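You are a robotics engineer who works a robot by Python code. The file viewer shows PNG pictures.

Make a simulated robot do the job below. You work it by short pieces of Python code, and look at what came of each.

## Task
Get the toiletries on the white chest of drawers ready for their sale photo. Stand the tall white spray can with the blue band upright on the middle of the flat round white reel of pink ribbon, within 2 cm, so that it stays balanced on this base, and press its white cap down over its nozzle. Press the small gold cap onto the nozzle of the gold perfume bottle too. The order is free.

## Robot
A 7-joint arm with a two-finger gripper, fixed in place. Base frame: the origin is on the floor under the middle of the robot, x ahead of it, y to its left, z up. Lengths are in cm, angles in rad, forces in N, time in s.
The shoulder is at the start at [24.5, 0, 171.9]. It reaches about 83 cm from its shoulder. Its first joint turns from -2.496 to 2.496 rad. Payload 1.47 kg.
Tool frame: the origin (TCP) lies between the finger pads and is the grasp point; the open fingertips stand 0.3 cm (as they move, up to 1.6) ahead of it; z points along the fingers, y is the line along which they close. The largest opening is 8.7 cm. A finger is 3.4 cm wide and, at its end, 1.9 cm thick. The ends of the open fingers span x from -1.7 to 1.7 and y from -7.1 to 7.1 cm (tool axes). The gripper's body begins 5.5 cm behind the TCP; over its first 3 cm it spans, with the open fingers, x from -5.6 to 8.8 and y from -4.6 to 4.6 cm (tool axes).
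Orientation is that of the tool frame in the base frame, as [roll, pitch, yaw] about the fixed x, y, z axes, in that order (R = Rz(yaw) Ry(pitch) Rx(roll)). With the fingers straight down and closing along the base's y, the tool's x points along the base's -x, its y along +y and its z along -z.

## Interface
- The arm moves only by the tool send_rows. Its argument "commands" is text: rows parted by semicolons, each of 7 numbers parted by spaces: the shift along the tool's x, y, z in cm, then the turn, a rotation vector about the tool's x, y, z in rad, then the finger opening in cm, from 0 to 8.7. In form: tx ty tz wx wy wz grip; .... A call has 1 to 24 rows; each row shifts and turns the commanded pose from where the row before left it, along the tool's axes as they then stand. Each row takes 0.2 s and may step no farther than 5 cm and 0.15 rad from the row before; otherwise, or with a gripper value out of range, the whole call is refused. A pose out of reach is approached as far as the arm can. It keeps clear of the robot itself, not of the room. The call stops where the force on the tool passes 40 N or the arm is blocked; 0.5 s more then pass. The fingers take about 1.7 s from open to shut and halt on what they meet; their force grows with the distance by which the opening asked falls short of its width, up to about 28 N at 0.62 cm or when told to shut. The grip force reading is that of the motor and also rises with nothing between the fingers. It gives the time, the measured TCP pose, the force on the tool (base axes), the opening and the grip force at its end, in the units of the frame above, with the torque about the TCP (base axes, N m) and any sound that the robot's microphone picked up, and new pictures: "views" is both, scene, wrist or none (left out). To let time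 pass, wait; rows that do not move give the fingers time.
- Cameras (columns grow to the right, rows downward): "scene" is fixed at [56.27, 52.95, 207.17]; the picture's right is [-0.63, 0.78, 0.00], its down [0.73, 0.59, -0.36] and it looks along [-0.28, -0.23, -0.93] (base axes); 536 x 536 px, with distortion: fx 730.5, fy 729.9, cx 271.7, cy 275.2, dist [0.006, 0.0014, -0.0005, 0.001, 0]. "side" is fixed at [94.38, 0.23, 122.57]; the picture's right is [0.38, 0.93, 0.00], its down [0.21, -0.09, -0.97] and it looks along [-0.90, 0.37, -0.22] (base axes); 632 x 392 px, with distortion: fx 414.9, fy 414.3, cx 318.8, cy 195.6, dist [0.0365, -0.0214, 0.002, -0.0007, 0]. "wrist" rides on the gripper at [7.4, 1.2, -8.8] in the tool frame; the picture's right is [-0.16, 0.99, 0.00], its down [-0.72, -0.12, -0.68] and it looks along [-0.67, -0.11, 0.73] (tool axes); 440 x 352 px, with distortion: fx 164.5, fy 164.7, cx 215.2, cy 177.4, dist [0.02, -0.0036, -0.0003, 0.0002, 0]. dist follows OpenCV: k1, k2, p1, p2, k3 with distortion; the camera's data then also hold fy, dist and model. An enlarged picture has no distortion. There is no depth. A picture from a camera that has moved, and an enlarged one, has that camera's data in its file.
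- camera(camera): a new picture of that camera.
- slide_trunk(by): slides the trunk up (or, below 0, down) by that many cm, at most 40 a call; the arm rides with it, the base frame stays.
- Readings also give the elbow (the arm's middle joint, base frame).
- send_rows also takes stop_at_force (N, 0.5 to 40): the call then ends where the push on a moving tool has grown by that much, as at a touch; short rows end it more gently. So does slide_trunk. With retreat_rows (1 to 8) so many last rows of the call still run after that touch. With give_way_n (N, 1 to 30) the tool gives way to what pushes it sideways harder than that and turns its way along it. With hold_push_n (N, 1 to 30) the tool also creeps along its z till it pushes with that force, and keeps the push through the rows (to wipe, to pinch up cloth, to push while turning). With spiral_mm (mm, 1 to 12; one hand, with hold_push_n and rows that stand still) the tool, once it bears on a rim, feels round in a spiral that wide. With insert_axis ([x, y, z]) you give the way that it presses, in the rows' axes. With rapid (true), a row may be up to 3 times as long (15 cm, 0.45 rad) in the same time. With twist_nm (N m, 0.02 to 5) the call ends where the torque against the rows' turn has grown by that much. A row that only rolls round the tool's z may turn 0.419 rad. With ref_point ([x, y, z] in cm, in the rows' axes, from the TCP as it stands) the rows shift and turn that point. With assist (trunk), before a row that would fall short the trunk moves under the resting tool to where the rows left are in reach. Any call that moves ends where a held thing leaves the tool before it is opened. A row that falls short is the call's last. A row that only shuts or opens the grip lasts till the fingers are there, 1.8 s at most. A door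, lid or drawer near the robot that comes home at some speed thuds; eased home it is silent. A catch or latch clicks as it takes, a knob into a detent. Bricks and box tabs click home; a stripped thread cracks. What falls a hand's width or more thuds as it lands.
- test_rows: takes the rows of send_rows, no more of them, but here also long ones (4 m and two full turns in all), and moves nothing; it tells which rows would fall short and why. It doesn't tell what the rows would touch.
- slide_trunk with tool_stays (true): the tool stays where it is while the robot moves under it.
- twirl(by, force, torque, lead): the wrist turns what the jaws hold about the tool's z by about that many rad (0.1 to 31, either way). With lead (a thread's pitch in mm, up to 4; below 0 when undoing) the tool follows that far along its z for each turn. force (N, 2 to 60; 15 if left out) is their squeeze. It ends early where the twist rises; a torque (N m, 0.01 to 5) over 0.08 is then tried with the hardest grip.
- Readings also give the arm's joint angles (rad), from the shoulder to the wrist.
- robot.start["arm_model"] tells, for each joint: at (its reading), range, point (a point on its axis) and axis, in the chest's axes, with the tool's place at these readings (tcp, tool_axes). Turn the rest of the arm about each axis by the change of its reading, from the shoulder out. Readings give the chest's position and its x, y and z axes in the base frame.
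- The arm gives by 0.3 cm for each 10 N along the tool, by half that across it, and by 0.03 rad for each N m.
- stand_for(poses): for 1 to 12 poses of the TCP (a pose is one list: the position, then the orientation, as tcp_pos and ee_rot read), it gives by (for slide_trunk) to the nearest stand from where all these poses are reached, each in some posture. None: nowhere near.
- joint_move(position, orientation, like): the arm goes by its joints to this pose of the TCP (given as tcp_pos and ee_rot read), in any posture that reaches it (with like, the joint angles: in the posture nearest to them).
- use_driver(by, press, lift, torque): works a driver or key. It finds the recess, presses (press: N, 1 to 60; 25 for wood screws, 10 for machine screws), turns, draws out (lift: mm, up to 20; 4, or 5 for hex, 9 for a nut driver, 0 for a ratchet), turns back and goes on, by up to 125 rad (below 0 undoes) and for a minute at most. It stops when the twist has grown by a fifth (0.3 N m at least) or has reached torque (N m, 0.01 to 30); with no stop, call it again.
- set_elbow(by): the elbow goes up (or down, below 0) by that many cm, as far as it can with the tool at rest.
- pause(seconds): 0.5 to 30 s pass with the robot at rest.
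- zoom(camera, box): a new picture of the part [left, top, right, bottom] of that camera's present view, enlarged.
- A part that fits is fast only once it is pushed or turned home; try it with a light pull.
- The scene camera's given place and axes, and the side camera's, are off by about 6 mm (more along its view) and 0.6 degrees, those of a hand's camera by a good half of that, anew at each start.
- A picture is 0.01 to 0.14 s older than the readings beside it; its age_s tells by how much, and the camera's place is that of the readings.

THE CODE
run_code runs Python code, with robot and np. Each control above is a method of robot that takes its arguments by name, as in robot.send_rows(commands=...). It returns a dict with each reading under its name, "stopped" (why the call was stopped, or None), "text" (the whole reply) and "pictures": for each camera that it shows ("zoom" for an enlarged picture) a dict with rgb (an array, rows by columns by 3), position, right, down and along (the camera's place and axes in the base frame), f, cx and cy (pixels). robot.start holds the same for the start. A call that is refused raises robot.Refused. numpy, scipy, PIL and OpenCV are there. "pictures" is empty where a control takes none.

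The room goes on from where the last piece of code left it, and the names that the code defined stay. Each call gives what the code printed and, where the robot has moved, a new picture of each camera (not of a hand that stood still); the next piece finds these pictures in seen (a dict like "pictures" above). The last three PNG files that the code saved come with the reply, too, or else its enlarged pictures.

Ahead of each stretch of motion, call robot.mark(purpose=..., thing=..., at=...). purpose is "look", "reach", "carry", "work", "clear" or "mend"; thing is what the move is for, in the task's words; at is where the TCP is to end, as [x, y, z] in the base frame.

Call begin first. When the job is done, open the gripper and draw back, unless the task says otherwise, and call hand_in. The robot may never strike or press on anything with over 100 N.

Request:
begin()

```text
The code runs in /workdir/runs/start0.
clock: 0.0
tcp_pos: [37.1, 22.19, 130.37]
ee_rot: [-3.141, 0.0, 3.141]
ft_force: [0.1, -0.3, -0.4]
ft_torque: [-0.01, -0.01, 0.03]
width: 8.67
grip_force: 0.1
joint angles: [-1.157, 0.138, -0.627, 0.623, -1.738, -0.686, 0.129]
elbow: [21.42, 20.13, 149.0]
trunk travel left (down, up): [-100.9, 23.1]
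chest position: [0.0, 0.03, 163.36]
chest axes: [[1.0, 0.0004, 0.0], [-0.0004, 1.0, 0.0], [0.0, 0.0, 1.0]]
at 0 s; pictures: scene, wrist, side
```

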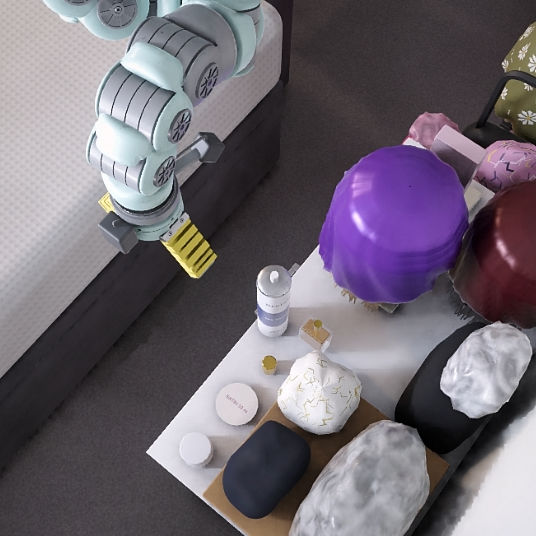

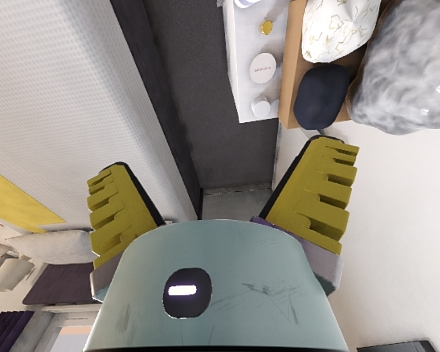

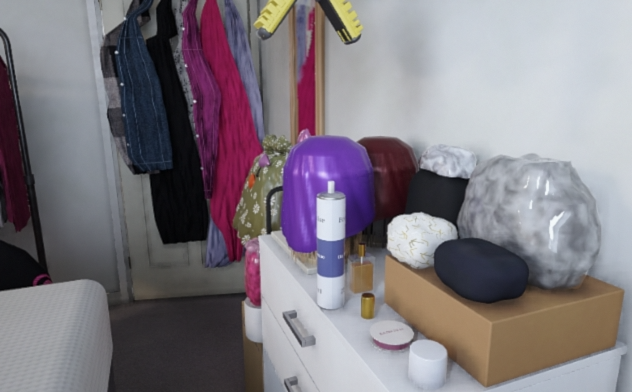

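```python
from PIL import Image
print(robot.start.keys())
for k,v in robot.start['pictures'].items():
    print(k,{a:b for a,b in v.items() if a!='rgb'})
print(robot.start['arm_model'])
z1=robot.zoom(camera='side',box=[290,170,470,392])
z2=robot.zoom(camera='scene',box=[160,250,380,480])
for z in (z1,z2):
    print({a:b for a,b in z['pictures']['zoom'].items() if a!='rgb'}, z['pictures']['zoom']['rgb'].shape)
```

```text
dict_keys(['stopped', 'text', 'clock', 'tcp_pos', 'ee_rot', 'ft_force', 'ft_torque', 'width', 'grip_force', 'joint angles', 'elbow', 'trunk travel left (down, up)', 'chest position', 'chest axes', 'pictures', 'arm_model'])
scene {'position': array([ 56.27,  52.95, 207.17]), 'right': array([-0.6276,  0.7785,  0.    ]), 'down': array([ 0.7266,  0.5858, -0.3592]), 'along': array([-0.2796, -0.2254, -0.9333]), 'f': 730.5, 'cx': 271.7, 'cy': 275.2, 'fy': 729.9, 'dist': array([ 0.006 ,  0.0014, -0.0005,  0.001 ,  0.    ]), 'model': 'radial', 'age_s': 0.069}
wrist {'position': array([ 29.81,  23.24, 139.17]), 'right': array([ 0.1578,  0.9874, -0.    ]), 'down': array([ 0.7251, -0.1158,  0.6788]), 'along': array([ 0.6703, -0.1071, -0.7343]), 'f': 164.5, 'cx': 215.2, 'cy': 177.4, 'fy': 164.7, 'dist': array([ 0.02  , -0.0036, -0.0003,  0.0002,  0.    ]), 'model': 'radial', 'age_s': 0.039}
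side {'position': array([ 94.38,   0.23, 122.57]), 'right': array([0.3799, 0.925 , 0.    ]), 'down': array([ 0.208 , -0.0854, -0.9744]), 'along': array([-0.9013,  0.3701, -0.2249]), 'f': 414.9, 'cx': 318.8, 'cy': 195.6, 'fy': 414.3, 'dist': array([ 0.0365, -0.0214,  0.002 , -0.0007,  0.    ]), 'model': 'radial', 'age_s': 0.05}
{'at': [-1.1575, 0.13753, -0.6271, 0.62273, -1.73765, -0.68661, 0.12846], 'range': [[-2.46091, 2.46091], [-0.41888, 0.64577], [-0.62832, 0.62832], [-0.29671, 0.64577], [-2.86234, 2.86234], [-0.68068, 0.68068], [-3.00197, 3.00197]], 'point': [[24.5, 0.0, 8.5], [25.27, 1.76, -9.17], [24.12, 5.99, -16.96], [21.33, 20.07, -14.74], [25.44, 20.6, -12.53], [37.18, 22.12, -14.82], [37.18, 22.12, -20.82]], 'axis': [[0.0, 0.0, -1.0], [2.7475, -1.2047, 0.0], [-0.7357, -1.6779, -0.8022], [1.7529, 0.8962, -3.482], [0.8754, 0.1132, 0.4699], [0.3848, -2.9752, 0.0001], [0.0, 0.0, -1.0]], 'slides': [False, False, False, False, False, False, False], 'tcp': [37.18, 22.12, -33.06], 'tool_axes': [[-1.0, -0.0002, 0.0], [-0.0002, 1.0, 0.0], [0.0, 0.0, -1.0]]}
{'position': array([ 94.38,   0.23, 122.57]), 'right': array([0.3799, 0.925 , 0.    ]), 'down': array([ 0.208 , -0.0854, -0.9744]), 'along': array([-0.9013,  0.3701, -0.2249]), 'f': 733.3, 'cx': 208.2, 'cy': 45.2, 'age_s': 0.05} (389, 632, 3)
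{'position': array([ 56.27,  52.95, 207.17]), 'right': array([-0.6276,  0.7785,  0.    ]), 'down': array([ 0.7266,  0.5858, -0.3592]), 'along': array([-0.2796, -0.2254, -0.9333]), 'f': 1701.0, 'cx': 272.0, 'cy': 58.5, 'age_s': 0.069} (536, 536, 3)
at 0 s; pictures: 002_zoom.png, 003_zoom.png
```

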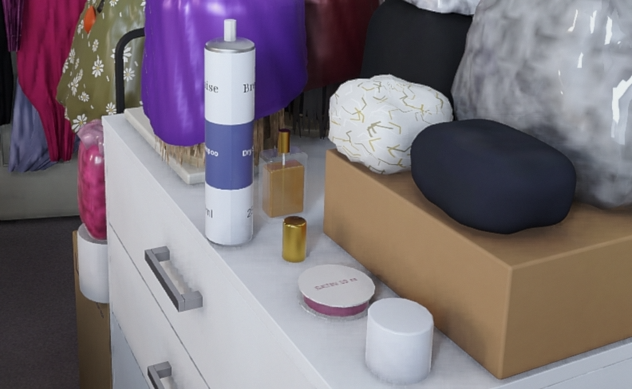

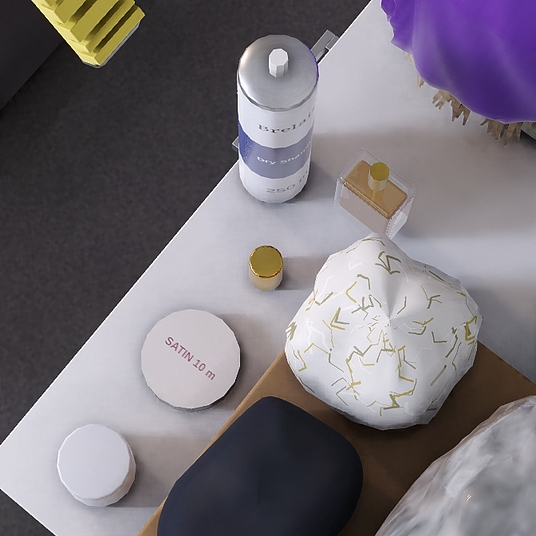

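```python
import cv2
from scipy.spatial.transform import Rotation as Rot
from scipy.optimize import least_squares
def ray(p,u,v):
    fx=p['f']; fy=p.get('fy',fx)
    if 'dist' in p and p['dist'] is not None:
        K=np.array([[fx,0,p['cx']],[0,fy,p['cy']],[0,0,1.]])
        x,y=cv2.undistortPoints(np.array([[[u,v]]],float),K,np.array(p['dist'],float))[0,0]
    else:
        x=(u-p['cx'])/fx;y=(v-p['cy'])/fy
    d=np.array(p['right'])*x+np.array(p['down'])*y+np.array(p['along'])
    return np.array(p['position'],float),d/np.linalg.norm(d)
def proj(p,X):
    X=np.atleast_2d(np.array(X,float))-p['position']
    c=np.stack([X@p['right'],X@p['down'],X@p['along']],1)
    fx=p['f']; fy=p.get('fy',fx)
    K=np.array([[fx,0,p['cx']],[0,fy,p['cy']],[0,0,1.]])
    d=np.array(p['dist'],float) if p.get('dist') is not None else np.zeros(5)
    return cv2.projectPoints(c,np.zeros(3),np.zeros(3),K,d)[0][:,0,:]
def tri(*rays):
    A=np.zeros((3,3));b=np.zeros(3)
    for o,d in rays:
        M=np.eye(3)-np.outer(d,d);A+=M;b+=M@o
    X=np.linalg.solve(A,b)
    return X.round(2),[round(float(np.linalg.norm(np.cross(X-o,d))),2) for o,d in rays]
def onz(r,z):
    o,d=r;return (o+d*(z-o[2])/d[2]).round(2)
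def Z(cam,box,name=None):
    p=robot.zoom(camera=cam,box=box)['pictures']['zoom']
    if name: Image.fromarray(p['rgb']).save(name)
    return p
sA=Z('scene',[245,258,345,358],'sA.png')
sB=Z('scene',[170,345,300,475],'sB.png')
dA=Z('side',[290,175,400,245],'dA.png')
```

```text
at 0 s; pictures: sA.png, sB.png, dA.png
```

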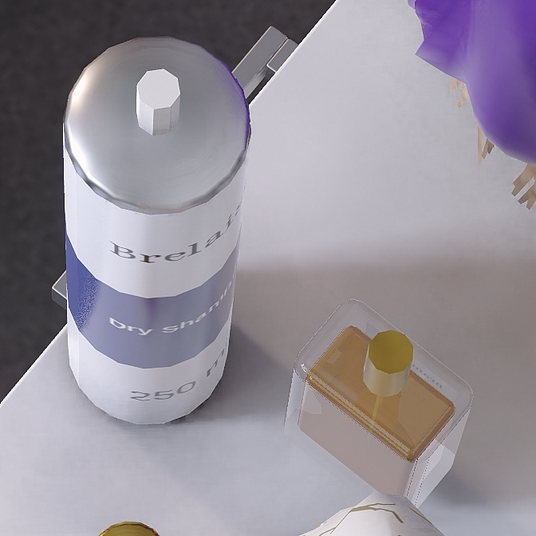

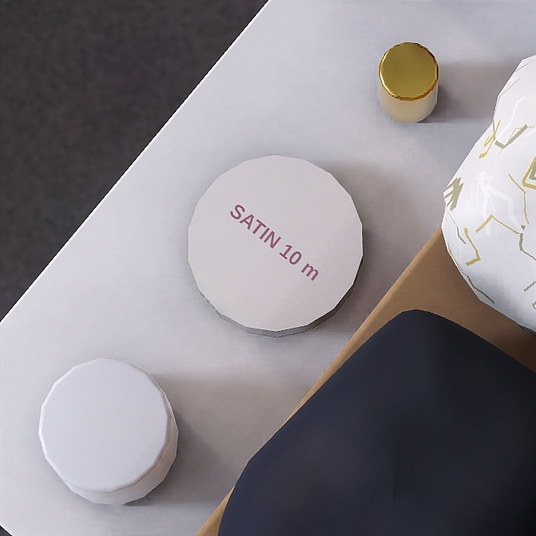

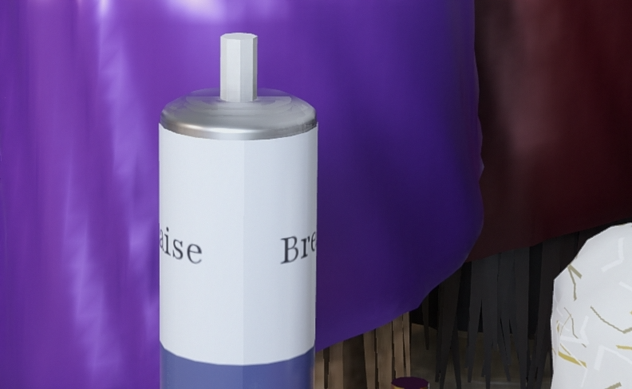

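```python
dB=Z('side',[300,235,440,322],'dB.png')
dC=Z('side',[350,310,482,392],'dC.png')
wA=Z('wrist',[205,0,345,130],'wA.png')
```

```text
at 0 s; pictures: dB.png, dC.png, wA.png
```

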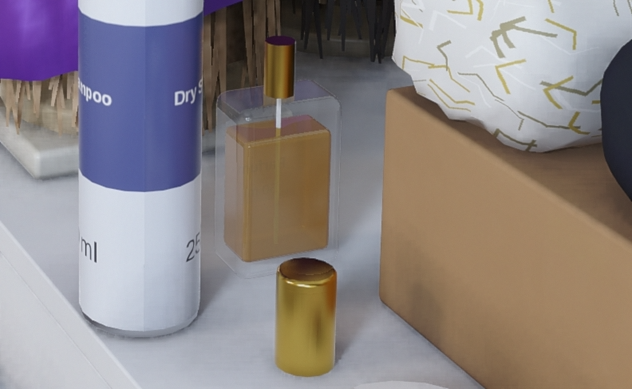

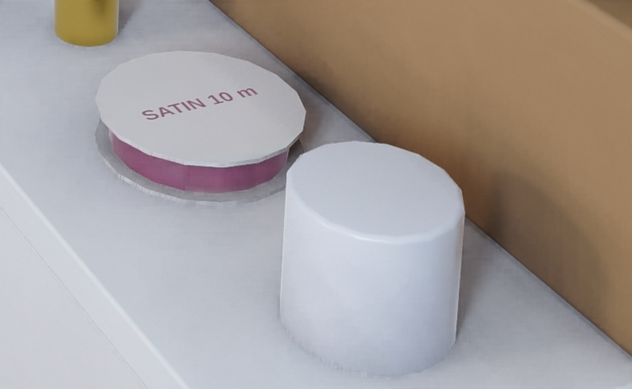

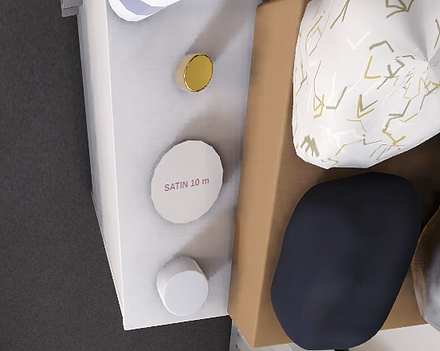

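```python
obs={
'can_noz':[(sA,157.5,88),(dA,239,36)],
'perf_noz':[(sA,391,352),(dB,280,40)],
'gold':[(sB,408.5,70.5),(dB,307,269),(wA,198.5,73)],
'reel':[(sB,275.5,243),(dC,201,108),(wA,187,181)],
'wcap':[(sB,104.5,425),(dC,375.5,191),(wA,185,292)],
}
for k,v in obs.items():
    rs=[ray(*a) for a in v]
    print(k,tri(*rs[:2]), (tri(*rs),tri(rs[0],rs[2]),tri(rs[1],rs[2])) if len(rs)>2 else '')
st=robot.start['pictures']
print('chest corner',tri(ray(st['scene'],146.5,452),ray(wA,124,330)))
print(proj(st['scene'],[37.1,22.19,130.37]),proj(st['side'],[37.1,22.19,130.37]))
sG=Z('scene',[85,170,235,300],'sG.png')
dG=Z('side',[235,0,385,92],'dG.png')
wG=Z('wrist',[70,100,380,352],'wG.png')
```

```text
can_noz (array([ 26.66,  29.85, 108.36]), [0.59, 0.59]) 
perf_noz (array([24.86, 37.38, 94.83]), [0.64, 0.64]) 
gold (array([33.45, 34.19, 88.36]), [0.64, 0.64]) ((array([32.93, 34.47, 88.09]), [0.84, 0.66, 0.57]), (array([32.84, 34.16, 89.64]), [0.54, 0.54]), (array([32.58, 35.15, 87.51]), [0.22, 0.22]))
reel (array([41.87, 34.02, 85.68]), [0.61, 0.61]) ((array([41.27, 34.36, 85.22]), [0.9, 0.65, 0.67]), (array([41.02, 34.07, 86.2 ]), [0.68, 0.68]), (array([40.93, 35.08, 84.62]), [0.24, 0.24]))
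wcap (array([51.76, 33.76, 88.53]), [0.52, 0.52]) ((array([51.27, 34.04, 88.03]), [0.75, 0.6, 0.56]), (array([51.02, 33.78, 88.29]), [0.58, 0.58]), (array([51.07, 34.63, 87.6 ]), [0.3, 0.3]))
chest corner (array([56.47, 27.19, 83.72]), [0.56, 0.56])
[[168.06736452 237.28307248]] [[308.37181322  42.44079512]]
at 0 s; pictures: sG.png, dG.png, wG.png
```

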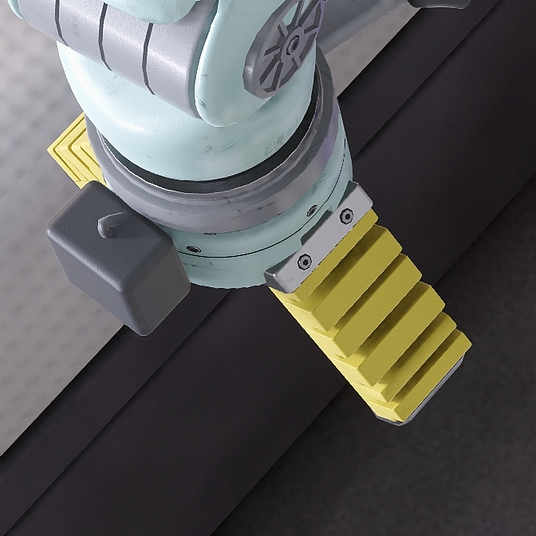

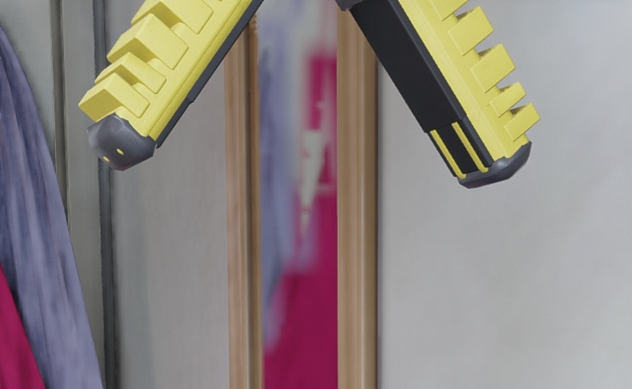

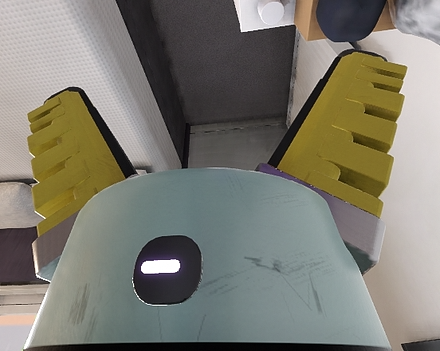

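```python
sC=Z('scene',[135,406,265,536],'sC.png')
dD=Z('side',[370,190,632,392],'dD.png')
dF=Z('side',[305,0,385,50],'dF.png')
```

```text
at 0 s; pictures: sC.png, dD.png, dF.png
```

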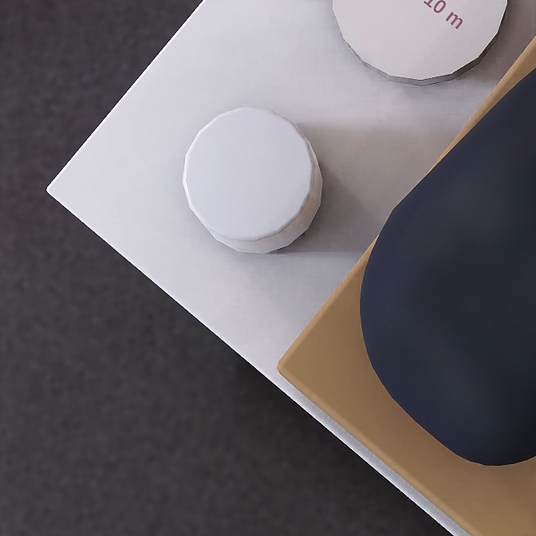

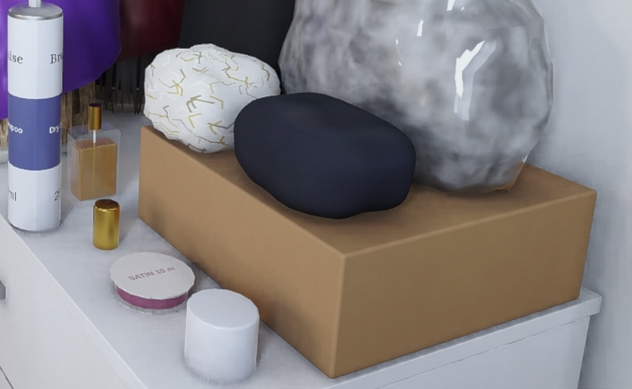

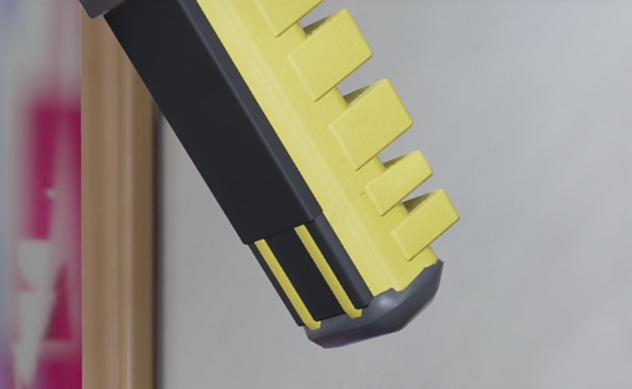

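```python
am=robot.start['arm_model']
q0=np.array(am['at']);PT=np.array(am['point']);AX=np.array(am['axis']);RG=np.array(am['range'])
def fk(q,chest_z=163.36,links=False):
    R=np.eye(3);t=np.zeros(3);pts=[]
    for i in range(7):
        pts.append(R@PT[i]+t)
        Ri=Rot.from_rotvec(AX[i]*(q[i]-q0[i])).as_matrix()
        ti=PT[i]-Ri@PT[i]
        t=R@ti+t;R=R@Ri
    off=np.array([0,0.03,chest_z])
    p=R@np.array(am['tcp'])+t+off;Rt=R@np.array(am['tool_axes']).T
    if links: return p,Rt,np.array(pts)+off
    return p,Rt
print(fk(robot.start['joint angles']))
def ori(az,tilt,camup=True):
    # az: heading of the fingers (deg from +x), tilt from straight down (deg)
    a=np.radians(az);t=np.radians(tilt)
    h=np.array([np.cos(a),np.sin(a),0]);z=h*np.sin(t)+np.array([0,0,-1])*np.cos(t)
    x=h*np.cos(t)+np.array([0,0,1])*np.sin(t)
    if not camup:x=-x
    return np.stack([x,np.cross(z,x),z],1)
def rpy(R): return Rot.from_matrix(R).as_euler('xyz')
def pose(p,R): return [float(a) for a in list(p)+list(rpy(R))]
for az in (45,70,90):
  for tilt in (0,30,50,70,90):
    for cu in (True,False):
        R=ori(az,tilt,cu)
        out=[]
        for ps in ([[26.5,30,100],[41.5,34.3,102]],[[33.2,34.4,87],[24.8,37.5,99]],[[51.4,34,87],[41.5,34.3,114]]):
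            r=robot.stand_for(poses=[pose(p,R) for p in ps])
            out.append(r.get('by'))
        print(az,tilt,cu,out)
print(r)
```

```text
(array([ 37.24023486,  22.16202237, 130.3312288 ]), array([[-0.99999522,  0.00202397,  0.00234752],
       [ 0.00202777,  0.99999666,  0.00161613],
       [-0.00234424,  0.00162088, -0.99999594]]))
45 0 True [-20.0, -30.0, None]
45 0 False [-20.0, -30.0, None]
45 30 True [-20.0, -30.0, -30.0]
45 30 False [-20.0, -30.0, -30.0]
45 50 True [-20.0, -30.0, -40.0]
45 50 False [-20.0, -30.0, -40.0]
45 70 True [-20.0, -40.0, None]
45 70 False [-20.0, -40.0, None]
code6:31: UserWarning: Gimbal lock detected. Setting third angle to zero since it is not possible to uniquely determine all angles.
  r=robot.stand_for(poses=[pose(p,R) for p in ps])
45 90 True [-30.0, -40.0, -30.0]
45 90 False [-30.0, -40.0, -30.0]
70 0 True [-20.0, -30.0, None]
70 0 False [-20.0, -30.0, None]
70 30 True [-20.0, -30.0, -30.0]
70 30 False [-20.0, -30.0, -30.0]
70 50 True [-20.0, -30.0, None]
70 50 False [-20.0, -30.0, None]
70 70 True [-20.0, -30.0, -60.0]
70 70 False [-20.0, -30.0, -60.0]
70 90 True [-30.0, -40.0, None]
70 90 False [-30.0, -40.0, None]
90 0 True [-20.0, -30.0, None]
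90 0 False [-20.0, -30.0, None]
90 30 True [-20.0, -30.0, -30.0]
90 30 False [-20.0, -30.0, -30.0]
90 50 True [-20.0, -30.0, -40.0]
90 50 False [-20.0, -30.0, -40.0]
90 70 True [-20.0, -30.0, -50.0]
90 70 False [-20.0, -30.0, -50.0]
90 90 True [-30.0, -40.0, -60.0]
90 90 False [-30.0, -40.0, -60.0]
{'stopped': None, 'text': 'by: -60.0', 'by': -60.0, 'pictures': {}}
at 0 s; pictures: scene, wrist, side
```

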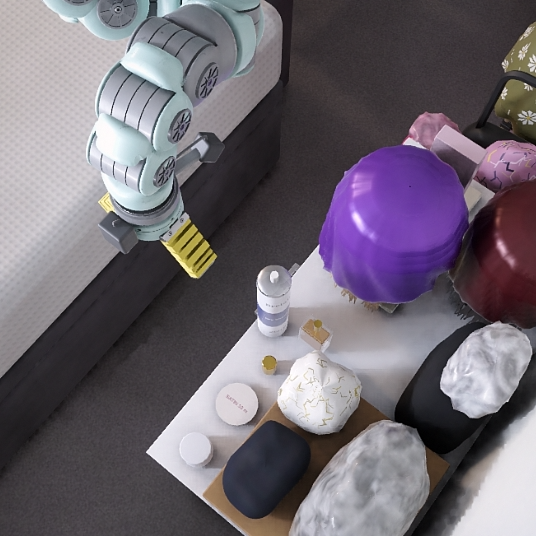

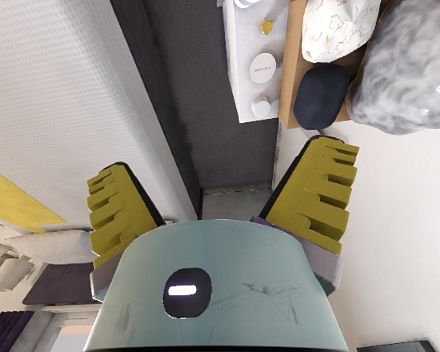

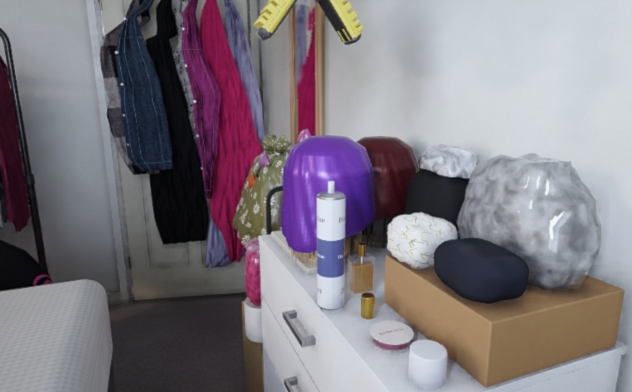

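```python
def onx(r,x):
    o,d=r;return (o+d*(x-o[0])/d[0]).round(2)
def ony(r,y):
    o,d=r;return (o+d*(y-o[1])/d[1]).round(2)
T0=np.array([37.1,22.19,130.37])
print('near edge',[onx(ray(dF,*a),38.7)-T0 for a in [(187,0),(320,215),(370,300),(441,261),(345,10),(460,218)]])
print('far edge',[onx(ray(dF,*a),35.5)-T0 for a in [(105,15),(243,240),(300,325),(322,347)]])
print('other finger',[onx(ray(dG,*a),38.7)-T0 for a in [(262,0),(190,101),(160,143),(152,157),(122,170)]])
print('box corner top',tri(ray(sC,278,366),ray(dD,345,256)), tri(ray(sC,278,366),ray(dD,345,256),ray(wA,254,347)))
print('box corner bottom',tri(ray(wA,229,314),ray(dD,333,378)))
sc=st['scene'];sd=st['side']
print('white thing',tri(ray(sc,319,392),ray(sd,421,240)))
print('dark thing',tri(ray(sc,266,469),ray(sd,481,270)))
print('wig',tri(ray(sc,394,224),ray(sd,328,195)))
print([onz(ray(sc,*a),96.5) for a in [(277,400),(283,381),(296,360),(317,350),(340,363),(360,380),(288,417),(320,434)]])
print([onz(ray(sc,*a),96.5) for a in [(223,480),(229,459),(250,435),(268,420),(295,430),(228,500)]])
print([onz(ray(sc,*a),100) for a in [(319,245),(325,268),(340,287),(370,302),(400,303),(430,292)]])
print('box back corner',onz(ray(dB,387,90),93),onz(ray(dB,380,298),84))
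```

```text
near edge [array([1.6 , 2.33, 5.31]), array([1.6 , 4.93, 1.98]), array([1.6 , 5.95, 0.61]), array([1.6 , 7.37, 1.35]), array([1.6 , 5.37, 5.4 ]), array([1.6 , 7.74, 2.1 ])]
far edge [array([-1.6 ,  2.11,  5.68]), array([-1.6 ,  4.89,  2.01]), array([-1.6 ,  6.09,  0.57]), array([-1.6 ,  6.56,  0.2 ])]
other finger [array([ 1.6 , -2.15,  4.98]), array([ 1.6 , -4.56,  1.88]), array([ 1.6 , -5.56,  0.59]), array([ 1.6 , -5.83,  0.17]), array([ 1.6 , -6.8 , -0.26])]
box corner top (array([56.51, 39.92, 93.94]), [0.52, 0.52]) (array([56.09, 40.29, 93.57]), [0.76, 0.58, 0.57])
box corner bottom (array([56.23, 40.85, 83.64]), [0.14, 0.14])
white thing (array([34.19, 44.48, 97.68]), [0.67, 0.67])
dark thing (array([48.09, 45.34, 97.21]), [0.75, 0.75])
wig (array([  5.92,  37.9 , 100.89]), [1.01, 1.01])
[array([38.48, 39.64, 96.5 ]), array([35.61, 38.52, 96.5 ]), array([31.75, 38.03, 96.5 ]), array([28.43, 39.59, 96.5 ]), array([27.84, 43.64, 96.5 ]), array([28.05, 47.64, 96.5 ]), array([39.45, 42.55, 96.5 ]), array([38.44, 47.86, 96.5 ])]
[array([52.65, 40.86, 96.5 ]), array([49.8 , 39.61, 96.5 ]), array([45.13, 39.79, 96.5 ]), array([41.7 , 40.48, 96.5 ]), array([40.32, 44.58, 96.5 ]), array([54.34, 43.24, 96.5 ])]
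[array([ 15.4,  29.7, 100. ]), array([ 17.94,  32.85, 100.  ]), array([ 19.01,  36.61, 100.  ]), array([ 18.07,  41.72, 100.  ]), array([ 15.29,  45.43, 100.  ]), array([ 10.88,  48.01, 100.  ])]
box back corner [28.57 41.4  93.  ] [30.06 40.52 84.  ]
at 0 s; pictures: none, as the robot has not moved
```

```python
import time,warnings
warnings.filterwarnings('ignore')
SC=np.linalg.norm(AX,axis=1);UA=AX/SC[:,None]
KK=[np.array([[0,-a[2],a[1]],[a[2],0,-a[0]],[-a[1],a[0],0]]) for a in UA]
TA=np.array(am['tool_axes']).T;TC=np.array(am['tcp'])
def fkj(q,cz):
    R=np.eye(3);t=np.zeros(3);pts=[];axs=[]
    for i in range(7):
        pts.append(R@PT[i]+t);axs.append(R@AX[i])
        a=SC[i]*(q[i]-q0[i]);Ri=np.eye(3)+np.sin(a)*KK[i]+(1-np.cos(a))*KK[i]@KK[i]
        t=R@(PT[i]-Ri@PT[i])+t;R=R@Ri
    p=R@TC+t;pts=np.array(pts);axs=np.array(axs)
    J=np.vstack([np.cross(axs,p-pts).T,20*axs.T])
    off=np.array([0,0.03,cz])
    return p+off,R@TA,J,pts+off
MID=RG.mean(1);HALF=(RG[:,1]-RG[:,0])/2
def ik(p,R,cz,q,n=60):
    q=np.array(q,float)
    for it in range(n):
        pp,RR,J,pts=fkj(q,cz)
        e=np.r_[np.array(p)-pp,20*Rot.from_matrix(R@RR.T).as_rotvec()]
        Js=J/SC
        Ji=Js.T@np.linalg.inv(Js@Js.T+1.0*np.eye(6))
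        u=(q-MID)/HALF
        dq=Ji@e+(np.eye(7)-Ji@Js)@(-0.3*u**5/(HALF*SC))*(it<n-8)
        m=np.abs(dq).max()
        if m>0.3:dq*=0.3/m
        q=np.clip(q+dq/SC,RG[:,0],RG[:,1])
    marg=(np.minimum(q-RG[:,0],RG[:,1]-q)*SC).min()
    return q,np.linalg.norm(e),marg,pts
t0=time.time()
P=[[26.5,30,102],[41.5,34.3,104],[51.4,34,87],[41.5,34.3,115],[33.2,34.4,87],[24.8,37.5,99]]
for by in (-30,-38,-46):
  for az in (60,90):
    for tilt in (30,50,70):
        out=[]
        for p in P:
            q,e,m,pts=ik(p,ori(az,tilt),163.36+by,q0,40)
            out.append('%5.2f'%m if e<0.1 else ' x%3.0f'%e)
        print(by,az,tilt,*out)
print(time.time()-t0)
```

```text
-30 60 30  x  6  0.17  x  2  x  0  0.01  x  4
-30 60 50  x 20  x 10  x  1  x  5  0.22  x  4
-30 60 70  0.33  x 75  x  3  x 58  x  1  x  2
-30 90 30  x 11  x  0  x  4  x  7  0.46  0.14
-30 90 50  x 35  x  3  x  5  x  6  0.56  x  7
-30 90 70  x 32  0.06  x 10  x 12  0.72  x  1
-38 60 30  x  3  0.02  0.37  x  6  0.19  x  1
-38 60 50  x 15  x  7  0.47  0.07  x  0  x  0
-38 60 70  x 22  x 73  0.56  x 14  0.23  x  1
-38 90 30  x  7  x  4  x  0  x 14  0.09  0.09
-38 90 50  x 23  x  5  0.46  x 11  x  1  x 14
-38 90 70  x 54  x  7  x  3  x 11  0.32  x 65
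-46 60 30  0.02  x  3  0.26  x 12  0.03  x  1
-46 60 50  x  7  x  1  0.17  x  2  x 13  0.07
-46 60 70  x 20  x 23  0.16  x  2  x 46  x  4
-46 90 30  x  1  x 11  0.17  x  0  x  1  x  1
-46 90 50  x 12  x  9  0.17  x 17  x 20  x  7
-46 90 70  x 36  x 11  0.40  x 13  x  9  x 46
0.7463092803955078
at 0 s; pictures: none, as the robot has not moved
```

```python
def ik(p,R,cz,q,w=0.05):
    p=np.array(p,float)
    def f(q):
        pp,RR,J,pts=fkj(q,cz)
        return np.r_[pp-p,20*Rot.from_matrix(RR@R.T).as_rotvec(),w*((q-MID)/HALF)**3]
    def jac(q):
        pp,RR,J,pts=fkj(q,cz)
        return np.vstack([J,np.diag(w*3*((q-MID)/HALF)**2/HALF)])
    s=least_squares(f,np.clip(q,RG[:,0]+1e-3,RG[:,1]-1e-3),jac,bounds=(RG[:,0],RG[:,1]),max_nfev=60)
    q=s.x
    return q,np.linalg.norm(s.fun[:6]),(np.minimum(q-RG[:,0],RG[:,1]-q)*SC).min(),fkj(q,cz)[3]
qn=np.array([-1.3,0.1,0,0.45,0,-0.4,2.0])
for j7 in (-2.5,-1.5,0,1.5,2.5):
    qn[6]=j7;print(j7,fkj(qn,130)[0].round(1),fkj(qn,130)[1].T.round(2).tolist())
t0=time.time()
for by in (-25,-32,-40):
  for az in (60,90):
    for tilt in (0,30,50,70):
      for cu in (True,False):
        out=[]
        for p in P:
            best=None
            for j7 in (-2,0,2):
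                qn[6]=j7
                r=ik(p,ori(az,tilt,cu),163.36+by,qn,0.5)
                if best is None or (r[1]-0.05*r[2])<(best[1]-0.05*best[2]):best=r
                if r[1]<0.1 and r[2]>0.3:break
            q,e,m,pts=best
            out.append('%5.2f(%4.1f)'%(m,q[6]) if e<0.1 else '   x%4.1f   '%e)
        print(by,az,tilt,int(cu),*out)
print(time.time()-t0)
```

```text
-2.5 [34.8 47.4 97.1] [[0.71, 0.32, 0.63], [0.67, -0.57, -0.47], [0.21, 0.75, -0.62]]
-1.5 [34.8 47.4 97.1] [[0.95, -0.31, -0.06], [-0.23, -0.58, -0.78], [0.21, 0.75, -0.62]]
0 [34.8 47.4 97.1] [[-0.17, -0.6, -0.78], [-0.96, 0.27, -0.0], [0.21, 0.75, -0.62]]
1.5 [34.8 47.4 97.1] [[-0.97, 0.22, -0.06], [0.1, 0.62, 0.78], [0.21, 0.75, -0.62]]
2.5 [34.8 47.4 97.1] [[-0.44, 0.64, 0.63], [0.87, 0.14, 0.47], [0.21, 0.75, -0.62]]
-25 60 0 1  0.00( 3.0)    x 1.0       x 8.9       x 0.2       x 3.5       x 0.4   
-25 60 0 0  0.72( 0.5)  0.27( 0.0)    x 8.9     0.07( 0.1)    x 3.5       x 0.4   
-25 60 30 1    x 1.4     0.23( 2.6)    x 4.6     0.06( 2.5)  0.34(-2.7)  0.34(-2.2)
-25 60 30 0    x 1.4     0.22(-0.6)    x 4.6     0.05(-0.7)  0.76( 0.3)  0.47( 0.2)
-25 60 50 1    x 2.0       x 1.1       x 4.3       x 2.7       x 0.1     0.40(-2.1)
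-25 60 50 0    x 2.0       x 1.1       x 4.3       x 2.7       x 0.1     0.51( 0.5)
-25 60 70 1  0.50( 1.2)  0.01( 2.2)    x 6.4       x 5.9       x 2.6     0.55(-1.4)
-25 60 70 0  0.27( 1.0)  0.00(-0.8)    x 6.4       x 5.9       x 2.6     0.84(-1.5)
-25 90 0 1  0.00(-2.7)  0.27( 2.6)    x 8.9     0.07( 2.6)    x 3.5       x 0.7   
-25 90 0 0  0.74( 0.1)  0.27(-0.5)    x 8.9     0.07(-0.5)    x 3.5       x 0.4   
-25 90 30 1    x 3.6     0.10( 2.0)    x 6.0       x 1.3     0.60( 2.3)  0.28(-2.7)
-25 90 30 0    x 3.6     0.38(-0.2)    x 6.0     0.15(-0.0)  0.84(-0.8)  0.31( 0.4)
-25 90 50 1    x 5.4     0.18( 2.7)    x 6.5       x 0.2       x 0.3     0.09( 2.4)
-25 90 50 0    x 5.4     0.22(-0.3)    x 6.5     0.00( 0.1)    x 0.5     0.09( 0.1)
-25 90 70 1    x 0.3     0.58( 2.0)    x 8.7       x 0.6       x 2.8     0.51(-1.7)
-25 90 70 0    x 0.3     0.57(-1.1)    x 8.7       x 0.5       x 2.8     0.44(-1.3)
-32 60 0 1    x 2.1       x 2.1       x 6.1       x 1.6       x 0.5     0.38(-2.6)
-32 60 0 0  0.45( 0.6)  0.21( 0.1)    x 6.1       x 1.5       x 0.5     0.40( 0.5)
-32 60 30 1    x 2.0     0.15( 2.5)    x 0.7     0.00(-2.5)  0.42(-2.4)  0.07(-2.0)
-32 60 30 0    x 2.0     0.13(-0.7)    x 0.7     0.00( 0.6)  0.47(-0.1)  0.35( 0.0)
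-32 60 50 1    x 3.9       x 2.8     0.59( 2.2)    x 1.3     0.48(-2.1)  0.11(-2.7)
-32 60 50 0    x 3.8       x 2.8     1.09(-0.7)    x 1.3     0.40( 0.2)  0.17( 0.1)
-32 60 70 1  0.28( 0.6)    x 4.0       x 1.1       x 5.9     0.64(-0.6)  0.41(-2.4)
-32 60 70 0  0.28(-2.4)    x 4.0       x 1.1       x 5.9     0.86(-1.0)  0.42( 0.7)
-32 90 0 1    x 2.1     0.20( 2.6)    x 6.1       x 1.5       x 0.5     0.00( 3.0)
-32 90 0 0  0.45( 0.1)  0.21(-0.5)    x 6.1       x 1.5       x 0.5     0.40( 0.0)
-32 90 30 1    x 4.1     0.00( 1.9)    x 2.4     0.24( 2.2)  0.40( 2.2)  0.11( 2.4)
-32 90 30 0    x 4.1     0.24(-0.0)    x 2.4     0.00(-0.0)  0.50(-0.1)  0.11(-0.7)
-32 90 50 1    x 8.6       x 0.1       x 2.4     0.04(-3.0)  0.38( 1.9)    x 2.8   
-32 90 50 0    x 8.4     0.02(-0.0)    x 2.4     0.14( 0.2)  0.44(-0.4)    x 2.8   
-32 90 70 1  0.18(-0.2)  0.03( 2.5)    x 4.3       x 1.3     0.92(-2.1)    x 1.4   
-32 90 70 0  0.05( 2.4)  0.04(-0.4)    x 4.3       x 0.8     0.75(-2.1)    x 1.4   
-40 60 0 1    x 4.8       x 0.8       x 4.0       x 4.6     0.11(-2.9)  0.19(-2.6)
-40 60 0 0  0.19( 0.3)    x 0.6       x 4.0       x 4.5     0.65( 0.3)  0.21( 0.5)
-40 60 30 1    x 0.6     0.00(-2.5)  0.40( 2.6)    x 3.2     0.12( 2.8)    x 0.4   
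-40 60 30 0    x 0.6     0.00( 0.7)  0.47(-0.5)  0.17(-0.2)  0.12(-0.3)  0.17(-0.1)
-40 60 50 1    x 3.7       x 2.0     0.42( 2.3)  0.05(-2.3)    x 0.9     0.00( 3.0)
-40 60 50 0    x 3.7       x 2.0     0.50( 0.0)  0.03(-0.8)    x 0.9     0.05(-0.1)
-40 60 70 1  0.04( 0.2)    x 6.3     0.84(-1.4)    x 3.3     0.22(-1.9)    x 0.2   
-40 60 70 0    x 4.1       x 6.3     0.59(-0.4)    x 3.3     0.22( 1.1)    x 0.1   
-40 90 0 1    x 4.8       x 0.6       x 4.0       x 4.5     0.04( 2.6)  0.00( 3.0)
-40 90 0 0  0.19(-0.2)    x 0.6       x 4.0       x 4.5     0.65(-0.2)  0.21( 0.0)
-40 90 30 1    x 2.4       x 1.2     0.79( 2.1)  0.16( 2.4)  0.08(-2.9)  0.09(-2.5)
-40 90 30 0    x 2.4     0.05(-0.0)  0.80(-1.0)    x 2.6     0.06( 0.2)  0.05(-0.8)
-40 90 50 1    x 7.6     0.02(-3.0)  0.65( 1.8)  0.00(-3.0)    x 1.3       x 3.6   
-40 90 50 0    x 7.6     0.06( 0.2)  0.75(-1.2)  0.20( 0.1)    x 1.3       x 3.6   
-40 90 70 1    x 0.5       x 1.3     0.71(-2.2)  0.02(-2.8)  0.18( 2.0)    x 6.2   
-40 90 70 0    x 0.5       x 0.9       x 0.1     0.03( 0.3)  0.18(-0.9)    x 6.2   
7.793049573898315
at 0 s; pictures: none, as the robot has not moved
```

```python
NS=[1,3,2,4,1,3,1]
# expand coupled hinges
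subP=[];subA=[];subI=[]
def add(p,i):subP.append(np.array(p,float));subA.append(UA[i]);subI.append(i)
add(PT[0],0)
d=np.array([0,0,-1.]);p=np.array([24.5,0,0.0])
for i in (1,2,3):
    for k in range(NS[i]):
        add(p,i);d=Rot.from_rotvec(UA[i]*q0[i]).apply(d);last=p;p=p+4.7*d
    print(i,last.round(2),PT[i])
add(PT[4],4);d=UA[4];p=PT[4]+4.81*d
for k in range(3):
    add(p,5);d=Rot.from_rotvec(UA[5]*q0[5]).apply(d);last=p;p=p+4.7*d
print(last.round(2),PT[5]);add(PT[6],6)
subP=np.array(subP);subA=np.array(subA);SEL=np.eye(7)[subI]
def fkj(q,cz):
    R=np.eye(3);t=np.zeros(3);pts=[];axs=[]
    a=np.array(q)-q0
    Ris=[np.eye(3)+np.sin(a[i])*KK[i]+(1-np.cos(a[i]))*KK[i]@KK[i] for i in range(7)]
    for k,i in enumerate(subI):
        pts.append(R@subP[k]+t);axs.append(R@subA[k])
        t=R@(subP[k]-Ris[i]@subP[k])+t;R=R@Ris[i]
    p=R@TC+t;pts=np.array(pts);axs=np.array(axs)
    J=np.vstack([np.cross(axs,p-pts).T,20*axs.T])@SEL
    off=np.array([0,0.03,cz])
    return p+off,R@TA,J,pts+off
t0=time.time()
for by in (-25,-32,-40):
  for az in (60,90):
    for tilt in (0,30,50,70):
      for cu in (True,False):
        out=[]
        for p in P:
            best=None
            for j7 in ((2,-2) if cu else (0,)):
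                qn[6]=j7
                r=ik(p,ori(az,tilt,cu),163.36+by,qn,0.5)
                if best is None or (r[1]-0.05*r[2])<(best[1]-0.05*best[2]):best=r
                if r[1]<0.1 and r[2]>0.3:break
            q,e,m,pts=best
            out.append('%5.2f(%4.1f)'%(m,q[6]) if e<0.1 else '   x%4.1f   '%e)
        print(by,az,tilt,int(cu),*out)
print(time.time()-t0)
```

```text
1 [25.27  1.76 -9.18] [25.27  1.76 -9.17]
2 [ 24.12   5.99 -16.97] [ 24.12   5.99 -16.96]
3 [ 21.32  20.08 -14.75] [ 21.33  20.07 -14.74]
[ 37.18  22.12 -14.83] [ 37.18  22.12 -14.82]
-25 60 0 1  0.00( 2.9)  0.00( 2.8)    x 0.2       x 5.7     0.33(-2.7)  0.02(-2.3)
-25 60 0 0  0.00(-0.2)  0.00( 0.4)    x 0.1       x 5.7     0.47( 0.1)  0.05( 0.2)
-25 60 30 1    x 0.4     0.28( 2.6)  0.42( 2.6)  0.07( 2.4)  0.66(-2.3)  0.17(-2.8)
-25 60 30 0    x 0.4     0.27(-0.5)  0.95(-0.4)  0.06(-0.7)  0.68( 0.0)  0.43( 0.2)
-25 60 50 1  0.02(-2.5)  0.15( 2.6)  0.55( 1.9)    x 2.8     0.33( 2.0)  0.48(-2.5)
-25 60 50 0  0.03( 0.4)  0.14(-0.4)  1.06(-0.7)    x 2.8     0.75( 0.2)  0.53( 0.4)
-25 60 70 1  0.37( 1.0)  0.35( 2.2)  0.70( 0.7)    x 2.4     0.86( 2.1)  0.52( 1.2)
-25 60 70 0  0.37( 1.0)  0.34(-0.4)  1.26( 0.7)    x 2.4     0.78(-0.2)  0.62( 1.1)
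-25 90 0 1  0.00( 2.4)  0.00( 2.3)    x 0.1       x 5.7     0.33( 2.7)  0.05( 2.8)
-25 90 0 0  0.00(-0.8)  0.00(-0.1)    x 0.1       x 5.7     0.39(-0.1)  0.05(-0.4)
-25 90 30 1    x 2.1     0.09( 2.0)  0.68( 2.0)  0.09(-2.9)  0.50( 2.2)  0.34( 2.5)
-25 90 30 0    x 2.1     0.38(-0.0)  0.88(-0.9)  0.15( 0.2)  0.75(-0.8)  0.39(-0.5)
-25 90 50 1    x 1.6     0.27( 2.5)  0.90( 1.6)  0.00(-3.0)  0.67( 1.7)  0.35( 2.4)
-25 90 50 0    x 1.6     0.34(-0.2)  1.11(-1.5)  0.04( 0.1)  0.99(-1.0)  0.34(-0.5)
-25 90 70 1  0.17( 2.0)  0.49( 2.1)    x 0.2     0.06( 2.7)  0.96( 1.1)  0.55( 1.9)
-25 90 70 0  0.19(-0.2)  0.54(-0.8)    x 0.2     0.08(-0.3)  0.95(-2.0)  0.59(-1.0)
-32 60 0 1    x 2.3       x 3.9     0.01( 3.0)    x 8.4     0.18(-2.5)    x 1.3   
-32 60 0 0    x 2.3       x 3.9     0.45(-0.2)    x 8.4     0.19(-0.1)    x 1.3   
-32 60 30 1    x 2.2     0.14( 2.5)  0.45( 2.5)  0.00( 2.4)  0.46(-2.2)  0.00(-3.0)
-32 60 30 0    x 2.2     0.14(-0.7)  0.68( 0.1)  0.00(-0.8)  0.53(-0.1)  0.34( 0.0)
-32 60 50 1    x 3.1       x 1.8     0.50( 2.2)    x 2.7     0.54(-2.1)  0.24(-2.8)
-32 60 50 0    x 3.1       x 1.8     0.91(-0.0)    x 2.7     0.61( 0.1)  0.27( 0.2)
-32 60 70 1    x 0.3       x 0.2     0.72( 1.6)    x 5.7     0.61( 1.3)  0.46(-2.4)
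-32 60 70 0    x 0.3     0.00( 0.0)  1.12(-0.9)    x 5.7     0.77( 1.1)  0.47( 0.7)
-32 90 0 1    x 2.3       x 3.9     0.42( 2.5)    x 8.4     0.21( 2.5)    x 1.3   
-32 90 0 0    x 2.3       x 3.9     0.45(-0.7)    x 8.4     0.17( 0.1)    x 1.3   
-32 90 30 1    x 4.1     0.02(-3.0)  0.51( 2.0)  0.00(-2.8)  0.43( 2.2)  0.16(-2.5)
-32 90 30 0    x 4.1     0.24( 0.2)  0.65(-0.7)  0.00( 0.3)  0.54( 0.1)  0.16( 0.6)
-32 90 50 1    x 6.7     0.05( 3.0)  0.79( 2.0)  0.03(-2.8)  0.55( 2.0)  0.00(-2.5)
-32 90 50 0    x 6.7     0.12(-0.0)  0.80(-1.0)  0.03( 0.3)  0.58(-0.2)  0.00( 0.4)
-32 90 70 1    x 2.5     0.19( 2.5)  0.94( 1.5)    x 1.0     0.86( 1.6)  0.19(-2.3)
-32 90 70 0    x 2.5     0.22(-0.4)  0.96(-1.7)    x 0.9     0.87(-1.3)  0.19(-0.3)
-40 60 0 1    x 4.6       x 7.2     0.06( 2.9)    x11.3     0.00( 2.9)    x 5.2   
-40 60 0 0    x 4.6       x 7.3     0.08(-0.1)    x11.3     0.00(-0.2)    x 5.2   
-40 60 30 1    x 1.9     0.00( 2.4)  0.37( 2.5)    x 2.8     0.16( 2.8)  0.03( 3.0)
-40 60 30 0    x 1.9     0.00(-0.8)  0.45( 0.2)    x 2.8     0.21(-0.3)  0.19(-0.2)
-40 60 50 1    x 4.8       x 3.0     0.44( 2.3)    x 0.5     0.11(-2.2)  0.00(-3.0)
-40 60 50 0    x 4.6       x 3.0     0.54( 0.2)    x 0.5     0.17(-0.0)  0.06(-0.0)
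-40 60 70 1    x 3.8       x 4.5     0.56( 2.0)    x 5.3     0.38(-2.1)  0.12(-2.7)
-40 60 70 0    x 3.8       x 4.5     0.70( 0.1)    x 5.3     0.43( 0.3)  0.13( 0.4)
-40 90 0 1    x 4.6       x 7.2     0.08( 2.4)    x11.3     0.00( 2.4)    x 5.2   
-40 90 0 0    x 4.6       x 7.3     0.08(-0.6)    x11.3     0.00( 0.2)    x 5.2   
-40 90 30 1    x 3.6     0.06(-2.9)  0.33( 2.7)    x 2.0     0.19(-2.8)  0.06(-2.3)
-40 90 30 0    x 3.6     0.06( 0.3)  0.46(-0.5)    x 2.0     0.20( 0.3)  0.06( 0.8)
-40 90 50 1    x 8.6     0.02(-2.9)  0.58( 2.4)  0.20(-2.7)  0.13(-2.9)    x 3.5   
-40 90 50 0    x 8.6     0.02( 0.2)  0.63(-0.7)  0.20( 0.4)  0.16( 0.0)    x 3.5   
-40 90 70 1    x 7.7       x 0.4     0.91( 1.9)    x 0.9     0.36( 1.9)    x 2.4   
-40 90 70 0    x 7.7       x 0.3     0.89(-1.2)    x 0.9     0.41(-0.3)    x 2.4   
3.85465145111084
at 0 s; pictures: none, as the robot has not moved
```

```python
seeds=[np.array([-1.3,0.1,0,0.45,0,-0.4,0]),np.array([-1.3,-0.2,-0.3,0.5,-0.8,-0.3,0]),np.array([-1.5,-0.3,0,0.4,0,0.2,0])]
def best_ik(p,R,cz):
    best=None
    for s in seeds:
        r=ik(p,R,cz,s,0.5)
        if best is None or (r[1]-0.05*r[2])<(best[1]-0.05*best[2]):best=r
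        if r[1]<0.1 and r[2]>0.3:break
    return best
def fm(r):return '%5.2f'%r[2] if r[1]<0.1 else 'x%4.1f'%r[1]
for by in (-18,-21,-24):
    for az in (60,90,110):
        print('can',by,az,' | '.join('t%d '%tilt+' '.join(fm(best_ik(p,ori(az,tilt,False),163.36+by)) for p in ([26.5-7*np.cos(np.radians(az)),30-7*np.sin(np.radians(az)),101],[26.5,30,99],[33,31,106],[41.5,34.3,101])) for tilt in (70,80,90)))
for by in (-18,-21,-24):
    for az in (75,90,105):
        print('wcap',by,az,' | '.join('t%d '%tilt+' '.join(fm(best_ik(p,ori(az,tilt,False),163.36+by)) for p in ([51.4,34,87.3],[50,34,114],[41.5,34.3,115],[41.5,34.3,110])) for tilt in (30,40,50,60)))
```

```text
can -18 60 t70  0.43  0.72  0.50  0.95 | t80  0.42  0.58  0.70  1.00 | t90  0.68  0.78  0.65  1.00
can -18 90 t70  0.46  0.74  0.49  1.08 | t80  0.53  0.79  0.68  0.98 | t90  0.65  0.90  0.82  1.00
can -18 110 t70  0.76  0.88  0.70  0.80 | t80  0.73  0.87  0.87  0.66 | t90  0.54  0.65  0.70  0.53
can -21 60 t70  0.28  0.69  0.31  0.76 | t80  0.35  0.58  0.52  0.97 | t90  0.56  0.70  0.70  0.97
can -21 90 t70  0.39  0.63  0.31  0.90 | t80  0.45  0.72  0.51  1.04 | t90  0.55  0.80  0.73  0.84
can -21 110 t70  0.57  0.73  0.54  0.81 | t80  0.77  0.88  0.73  0.69 | t90  0.60  0.72  0.76  0.54
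can -24 60 t70  0.10  0.56  0.13  0.57 | t80  0.22  0.57  0.34  0.77 | t90  0.30  0.62  0.55  0.96
can -24 90 t70  0.21  0.43  0.13  0.74 | t80  0.38  0.66  0.34  0.91 | t90  0.46  0.72  0.54  0.91
can -24 110 t70  0.39  0.56  0.38  0.82 | t80  0.63  0.77  0.57  0.73 | t90  0.64  0.79  0.78  0.59
wcap -18 75 t30  1.04  0.33  0.21  0.34 | t40  1.14  0.45  0.08  0.24 | t50  0.80  0.42  0.03  0.23 | t60 x 1.3  0.44  0.06  0.30
wcap -18 90 t30 x 0.3  0.32  0.30  0.40 | t40 x 0.6  0.47  0.23  0.37 | t50 x 1.4  0.54  0.20  0.38 | t60 x 2.8  0.63  0.24  0.46
wcap -18 105 t30 x 1.7  0.26  0.29  0.41 | t40 x 2.2  0.41  0.42  0.48 | t50 x 3.3  0.54  0.45  0.55 | t60 x 4.6  0.62  0.51  0.64
wcap -21 75 t30  1.02  0.25  0.18  0.25 | t40  1.23  0.41  0.01  0.13 | t50  1.20  0.34 x 0.9  0.10 | t60  0.83  0.34 x 0.8  0.15
wcap -21 90 t30  1.12  0.24  0.24  0.35 | t40  1.21  0.43  0.17  0.28 | t50  1.13  0.51  0.12  0.27 | t60 x 0.8  0.59  0.14  0.32
wcap -21 105 t30  1.08  0.18  0.22  0.34 | t40 x 0.5  0.34  0.39  0.44 | t50 x 1.5  0.49  0.37  0.50 | t60 x 2.8  0.59  0.41  0.58
wcap -24 75 t30  0.99  0.18  0.13  0.20 | t40  1.10  0.37 x 0.3  0.05 | t50  1.19  0.27 x 1.7 x 0.1 | t60  1.13  0.25 x 2.1  0.02
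wcap -24 90 t30  0.92  0.17  0.17  0.28 | t40  1.00  0.37  0.14  0.21 | t50  1.12  0.47  0.06  0.17 | t60  1.04  0.51  0.05  0.20
wcap -24 105 t30  0.90  0.11  0.16  0.27 | t40  0.93  0.27  0.35  0.41 | t50  1.02  0.43  0.33  0.42 | t60 x 1.1  0.56  0.34  0.47
at 0 s; pictures: none, as the robot has not moved
```

```python
LOG=[]
def upd(r):
    global cur,CP,CR
    cur=r;CP=np.array(r['tcp_pos'],float);CR=Rot.from_euler('xyz',r['ee_rot']).as_matrix()
    print('stop',r['stopped'],'| t',r['clock'],'pos',r['tcp_pos'],'rot',r['ee_rot'],'F',r['ft_force'],'T',r['ft_torque'],'w',r['width'],'gf',r['grip_force'],'q',r['joint angles'],'cz',r['chest position'][2])
    for k in r:
        if k not in ('stopped','text','clock','tcp_pos','ee_rot','ft_force','ft_torque','width','grip_force','joint angles','elbow','trunk travel left (down, up)','chest position','chest axes','pictures'):print('  ',k,r[k])
    return r
robot.mark(purpose='reach',thing='tall white spray can',at=[26.3,30,99])
r=upd(robot.slide_trunk(by=-21))
print(fkj(r['joint angles'],r['chest position'][2])[0])
```

```text
stop None | t 3.9 pos [37.18, 22.02, 109.39] rot [-3.141, 0.0, 3.141] F [0.9, -0.5, -0.3] T [-0.02, -0.01, 0.01] w 8.67 gf 0.0 q [-1.161, 0.14, -0.628, 0.625, -1.747, -0.686, 0.124] cz 142.26
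[ 37.2397898   22.1167917  109.37430437]
at 4 s; pictures: scene, wrist, side
```

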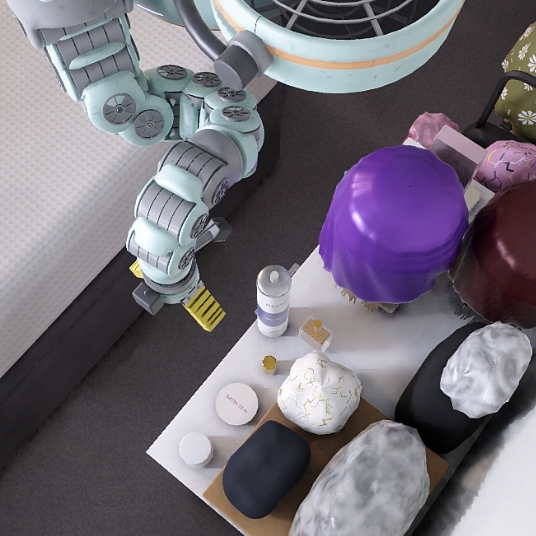

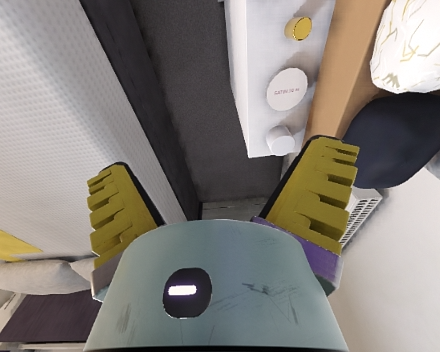

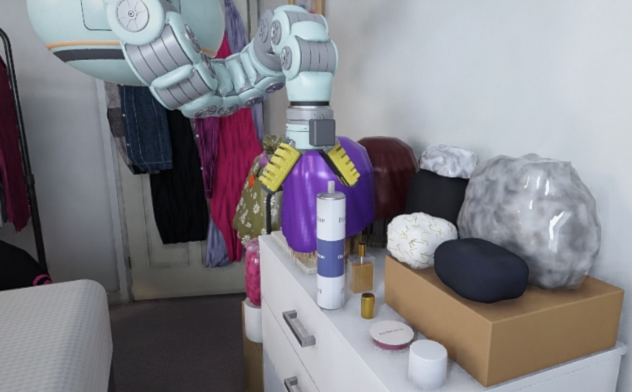

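```python
pose0=(T0.copy(),Rot.from_euler('xyz',robot.start['ee_rot']).as_matrix())
pose1=(CP.copy(),CR.copy())
s1=Z('scene',[125,235,235,345],'s1.png')
d1=Z('side',[240,110,380,197],'d1.png')
w1=Z('wrist',[200,5,390,160],'w1.png')
```

```text
at 4 s; pictures: s1.png, d1.png, w1.png
```

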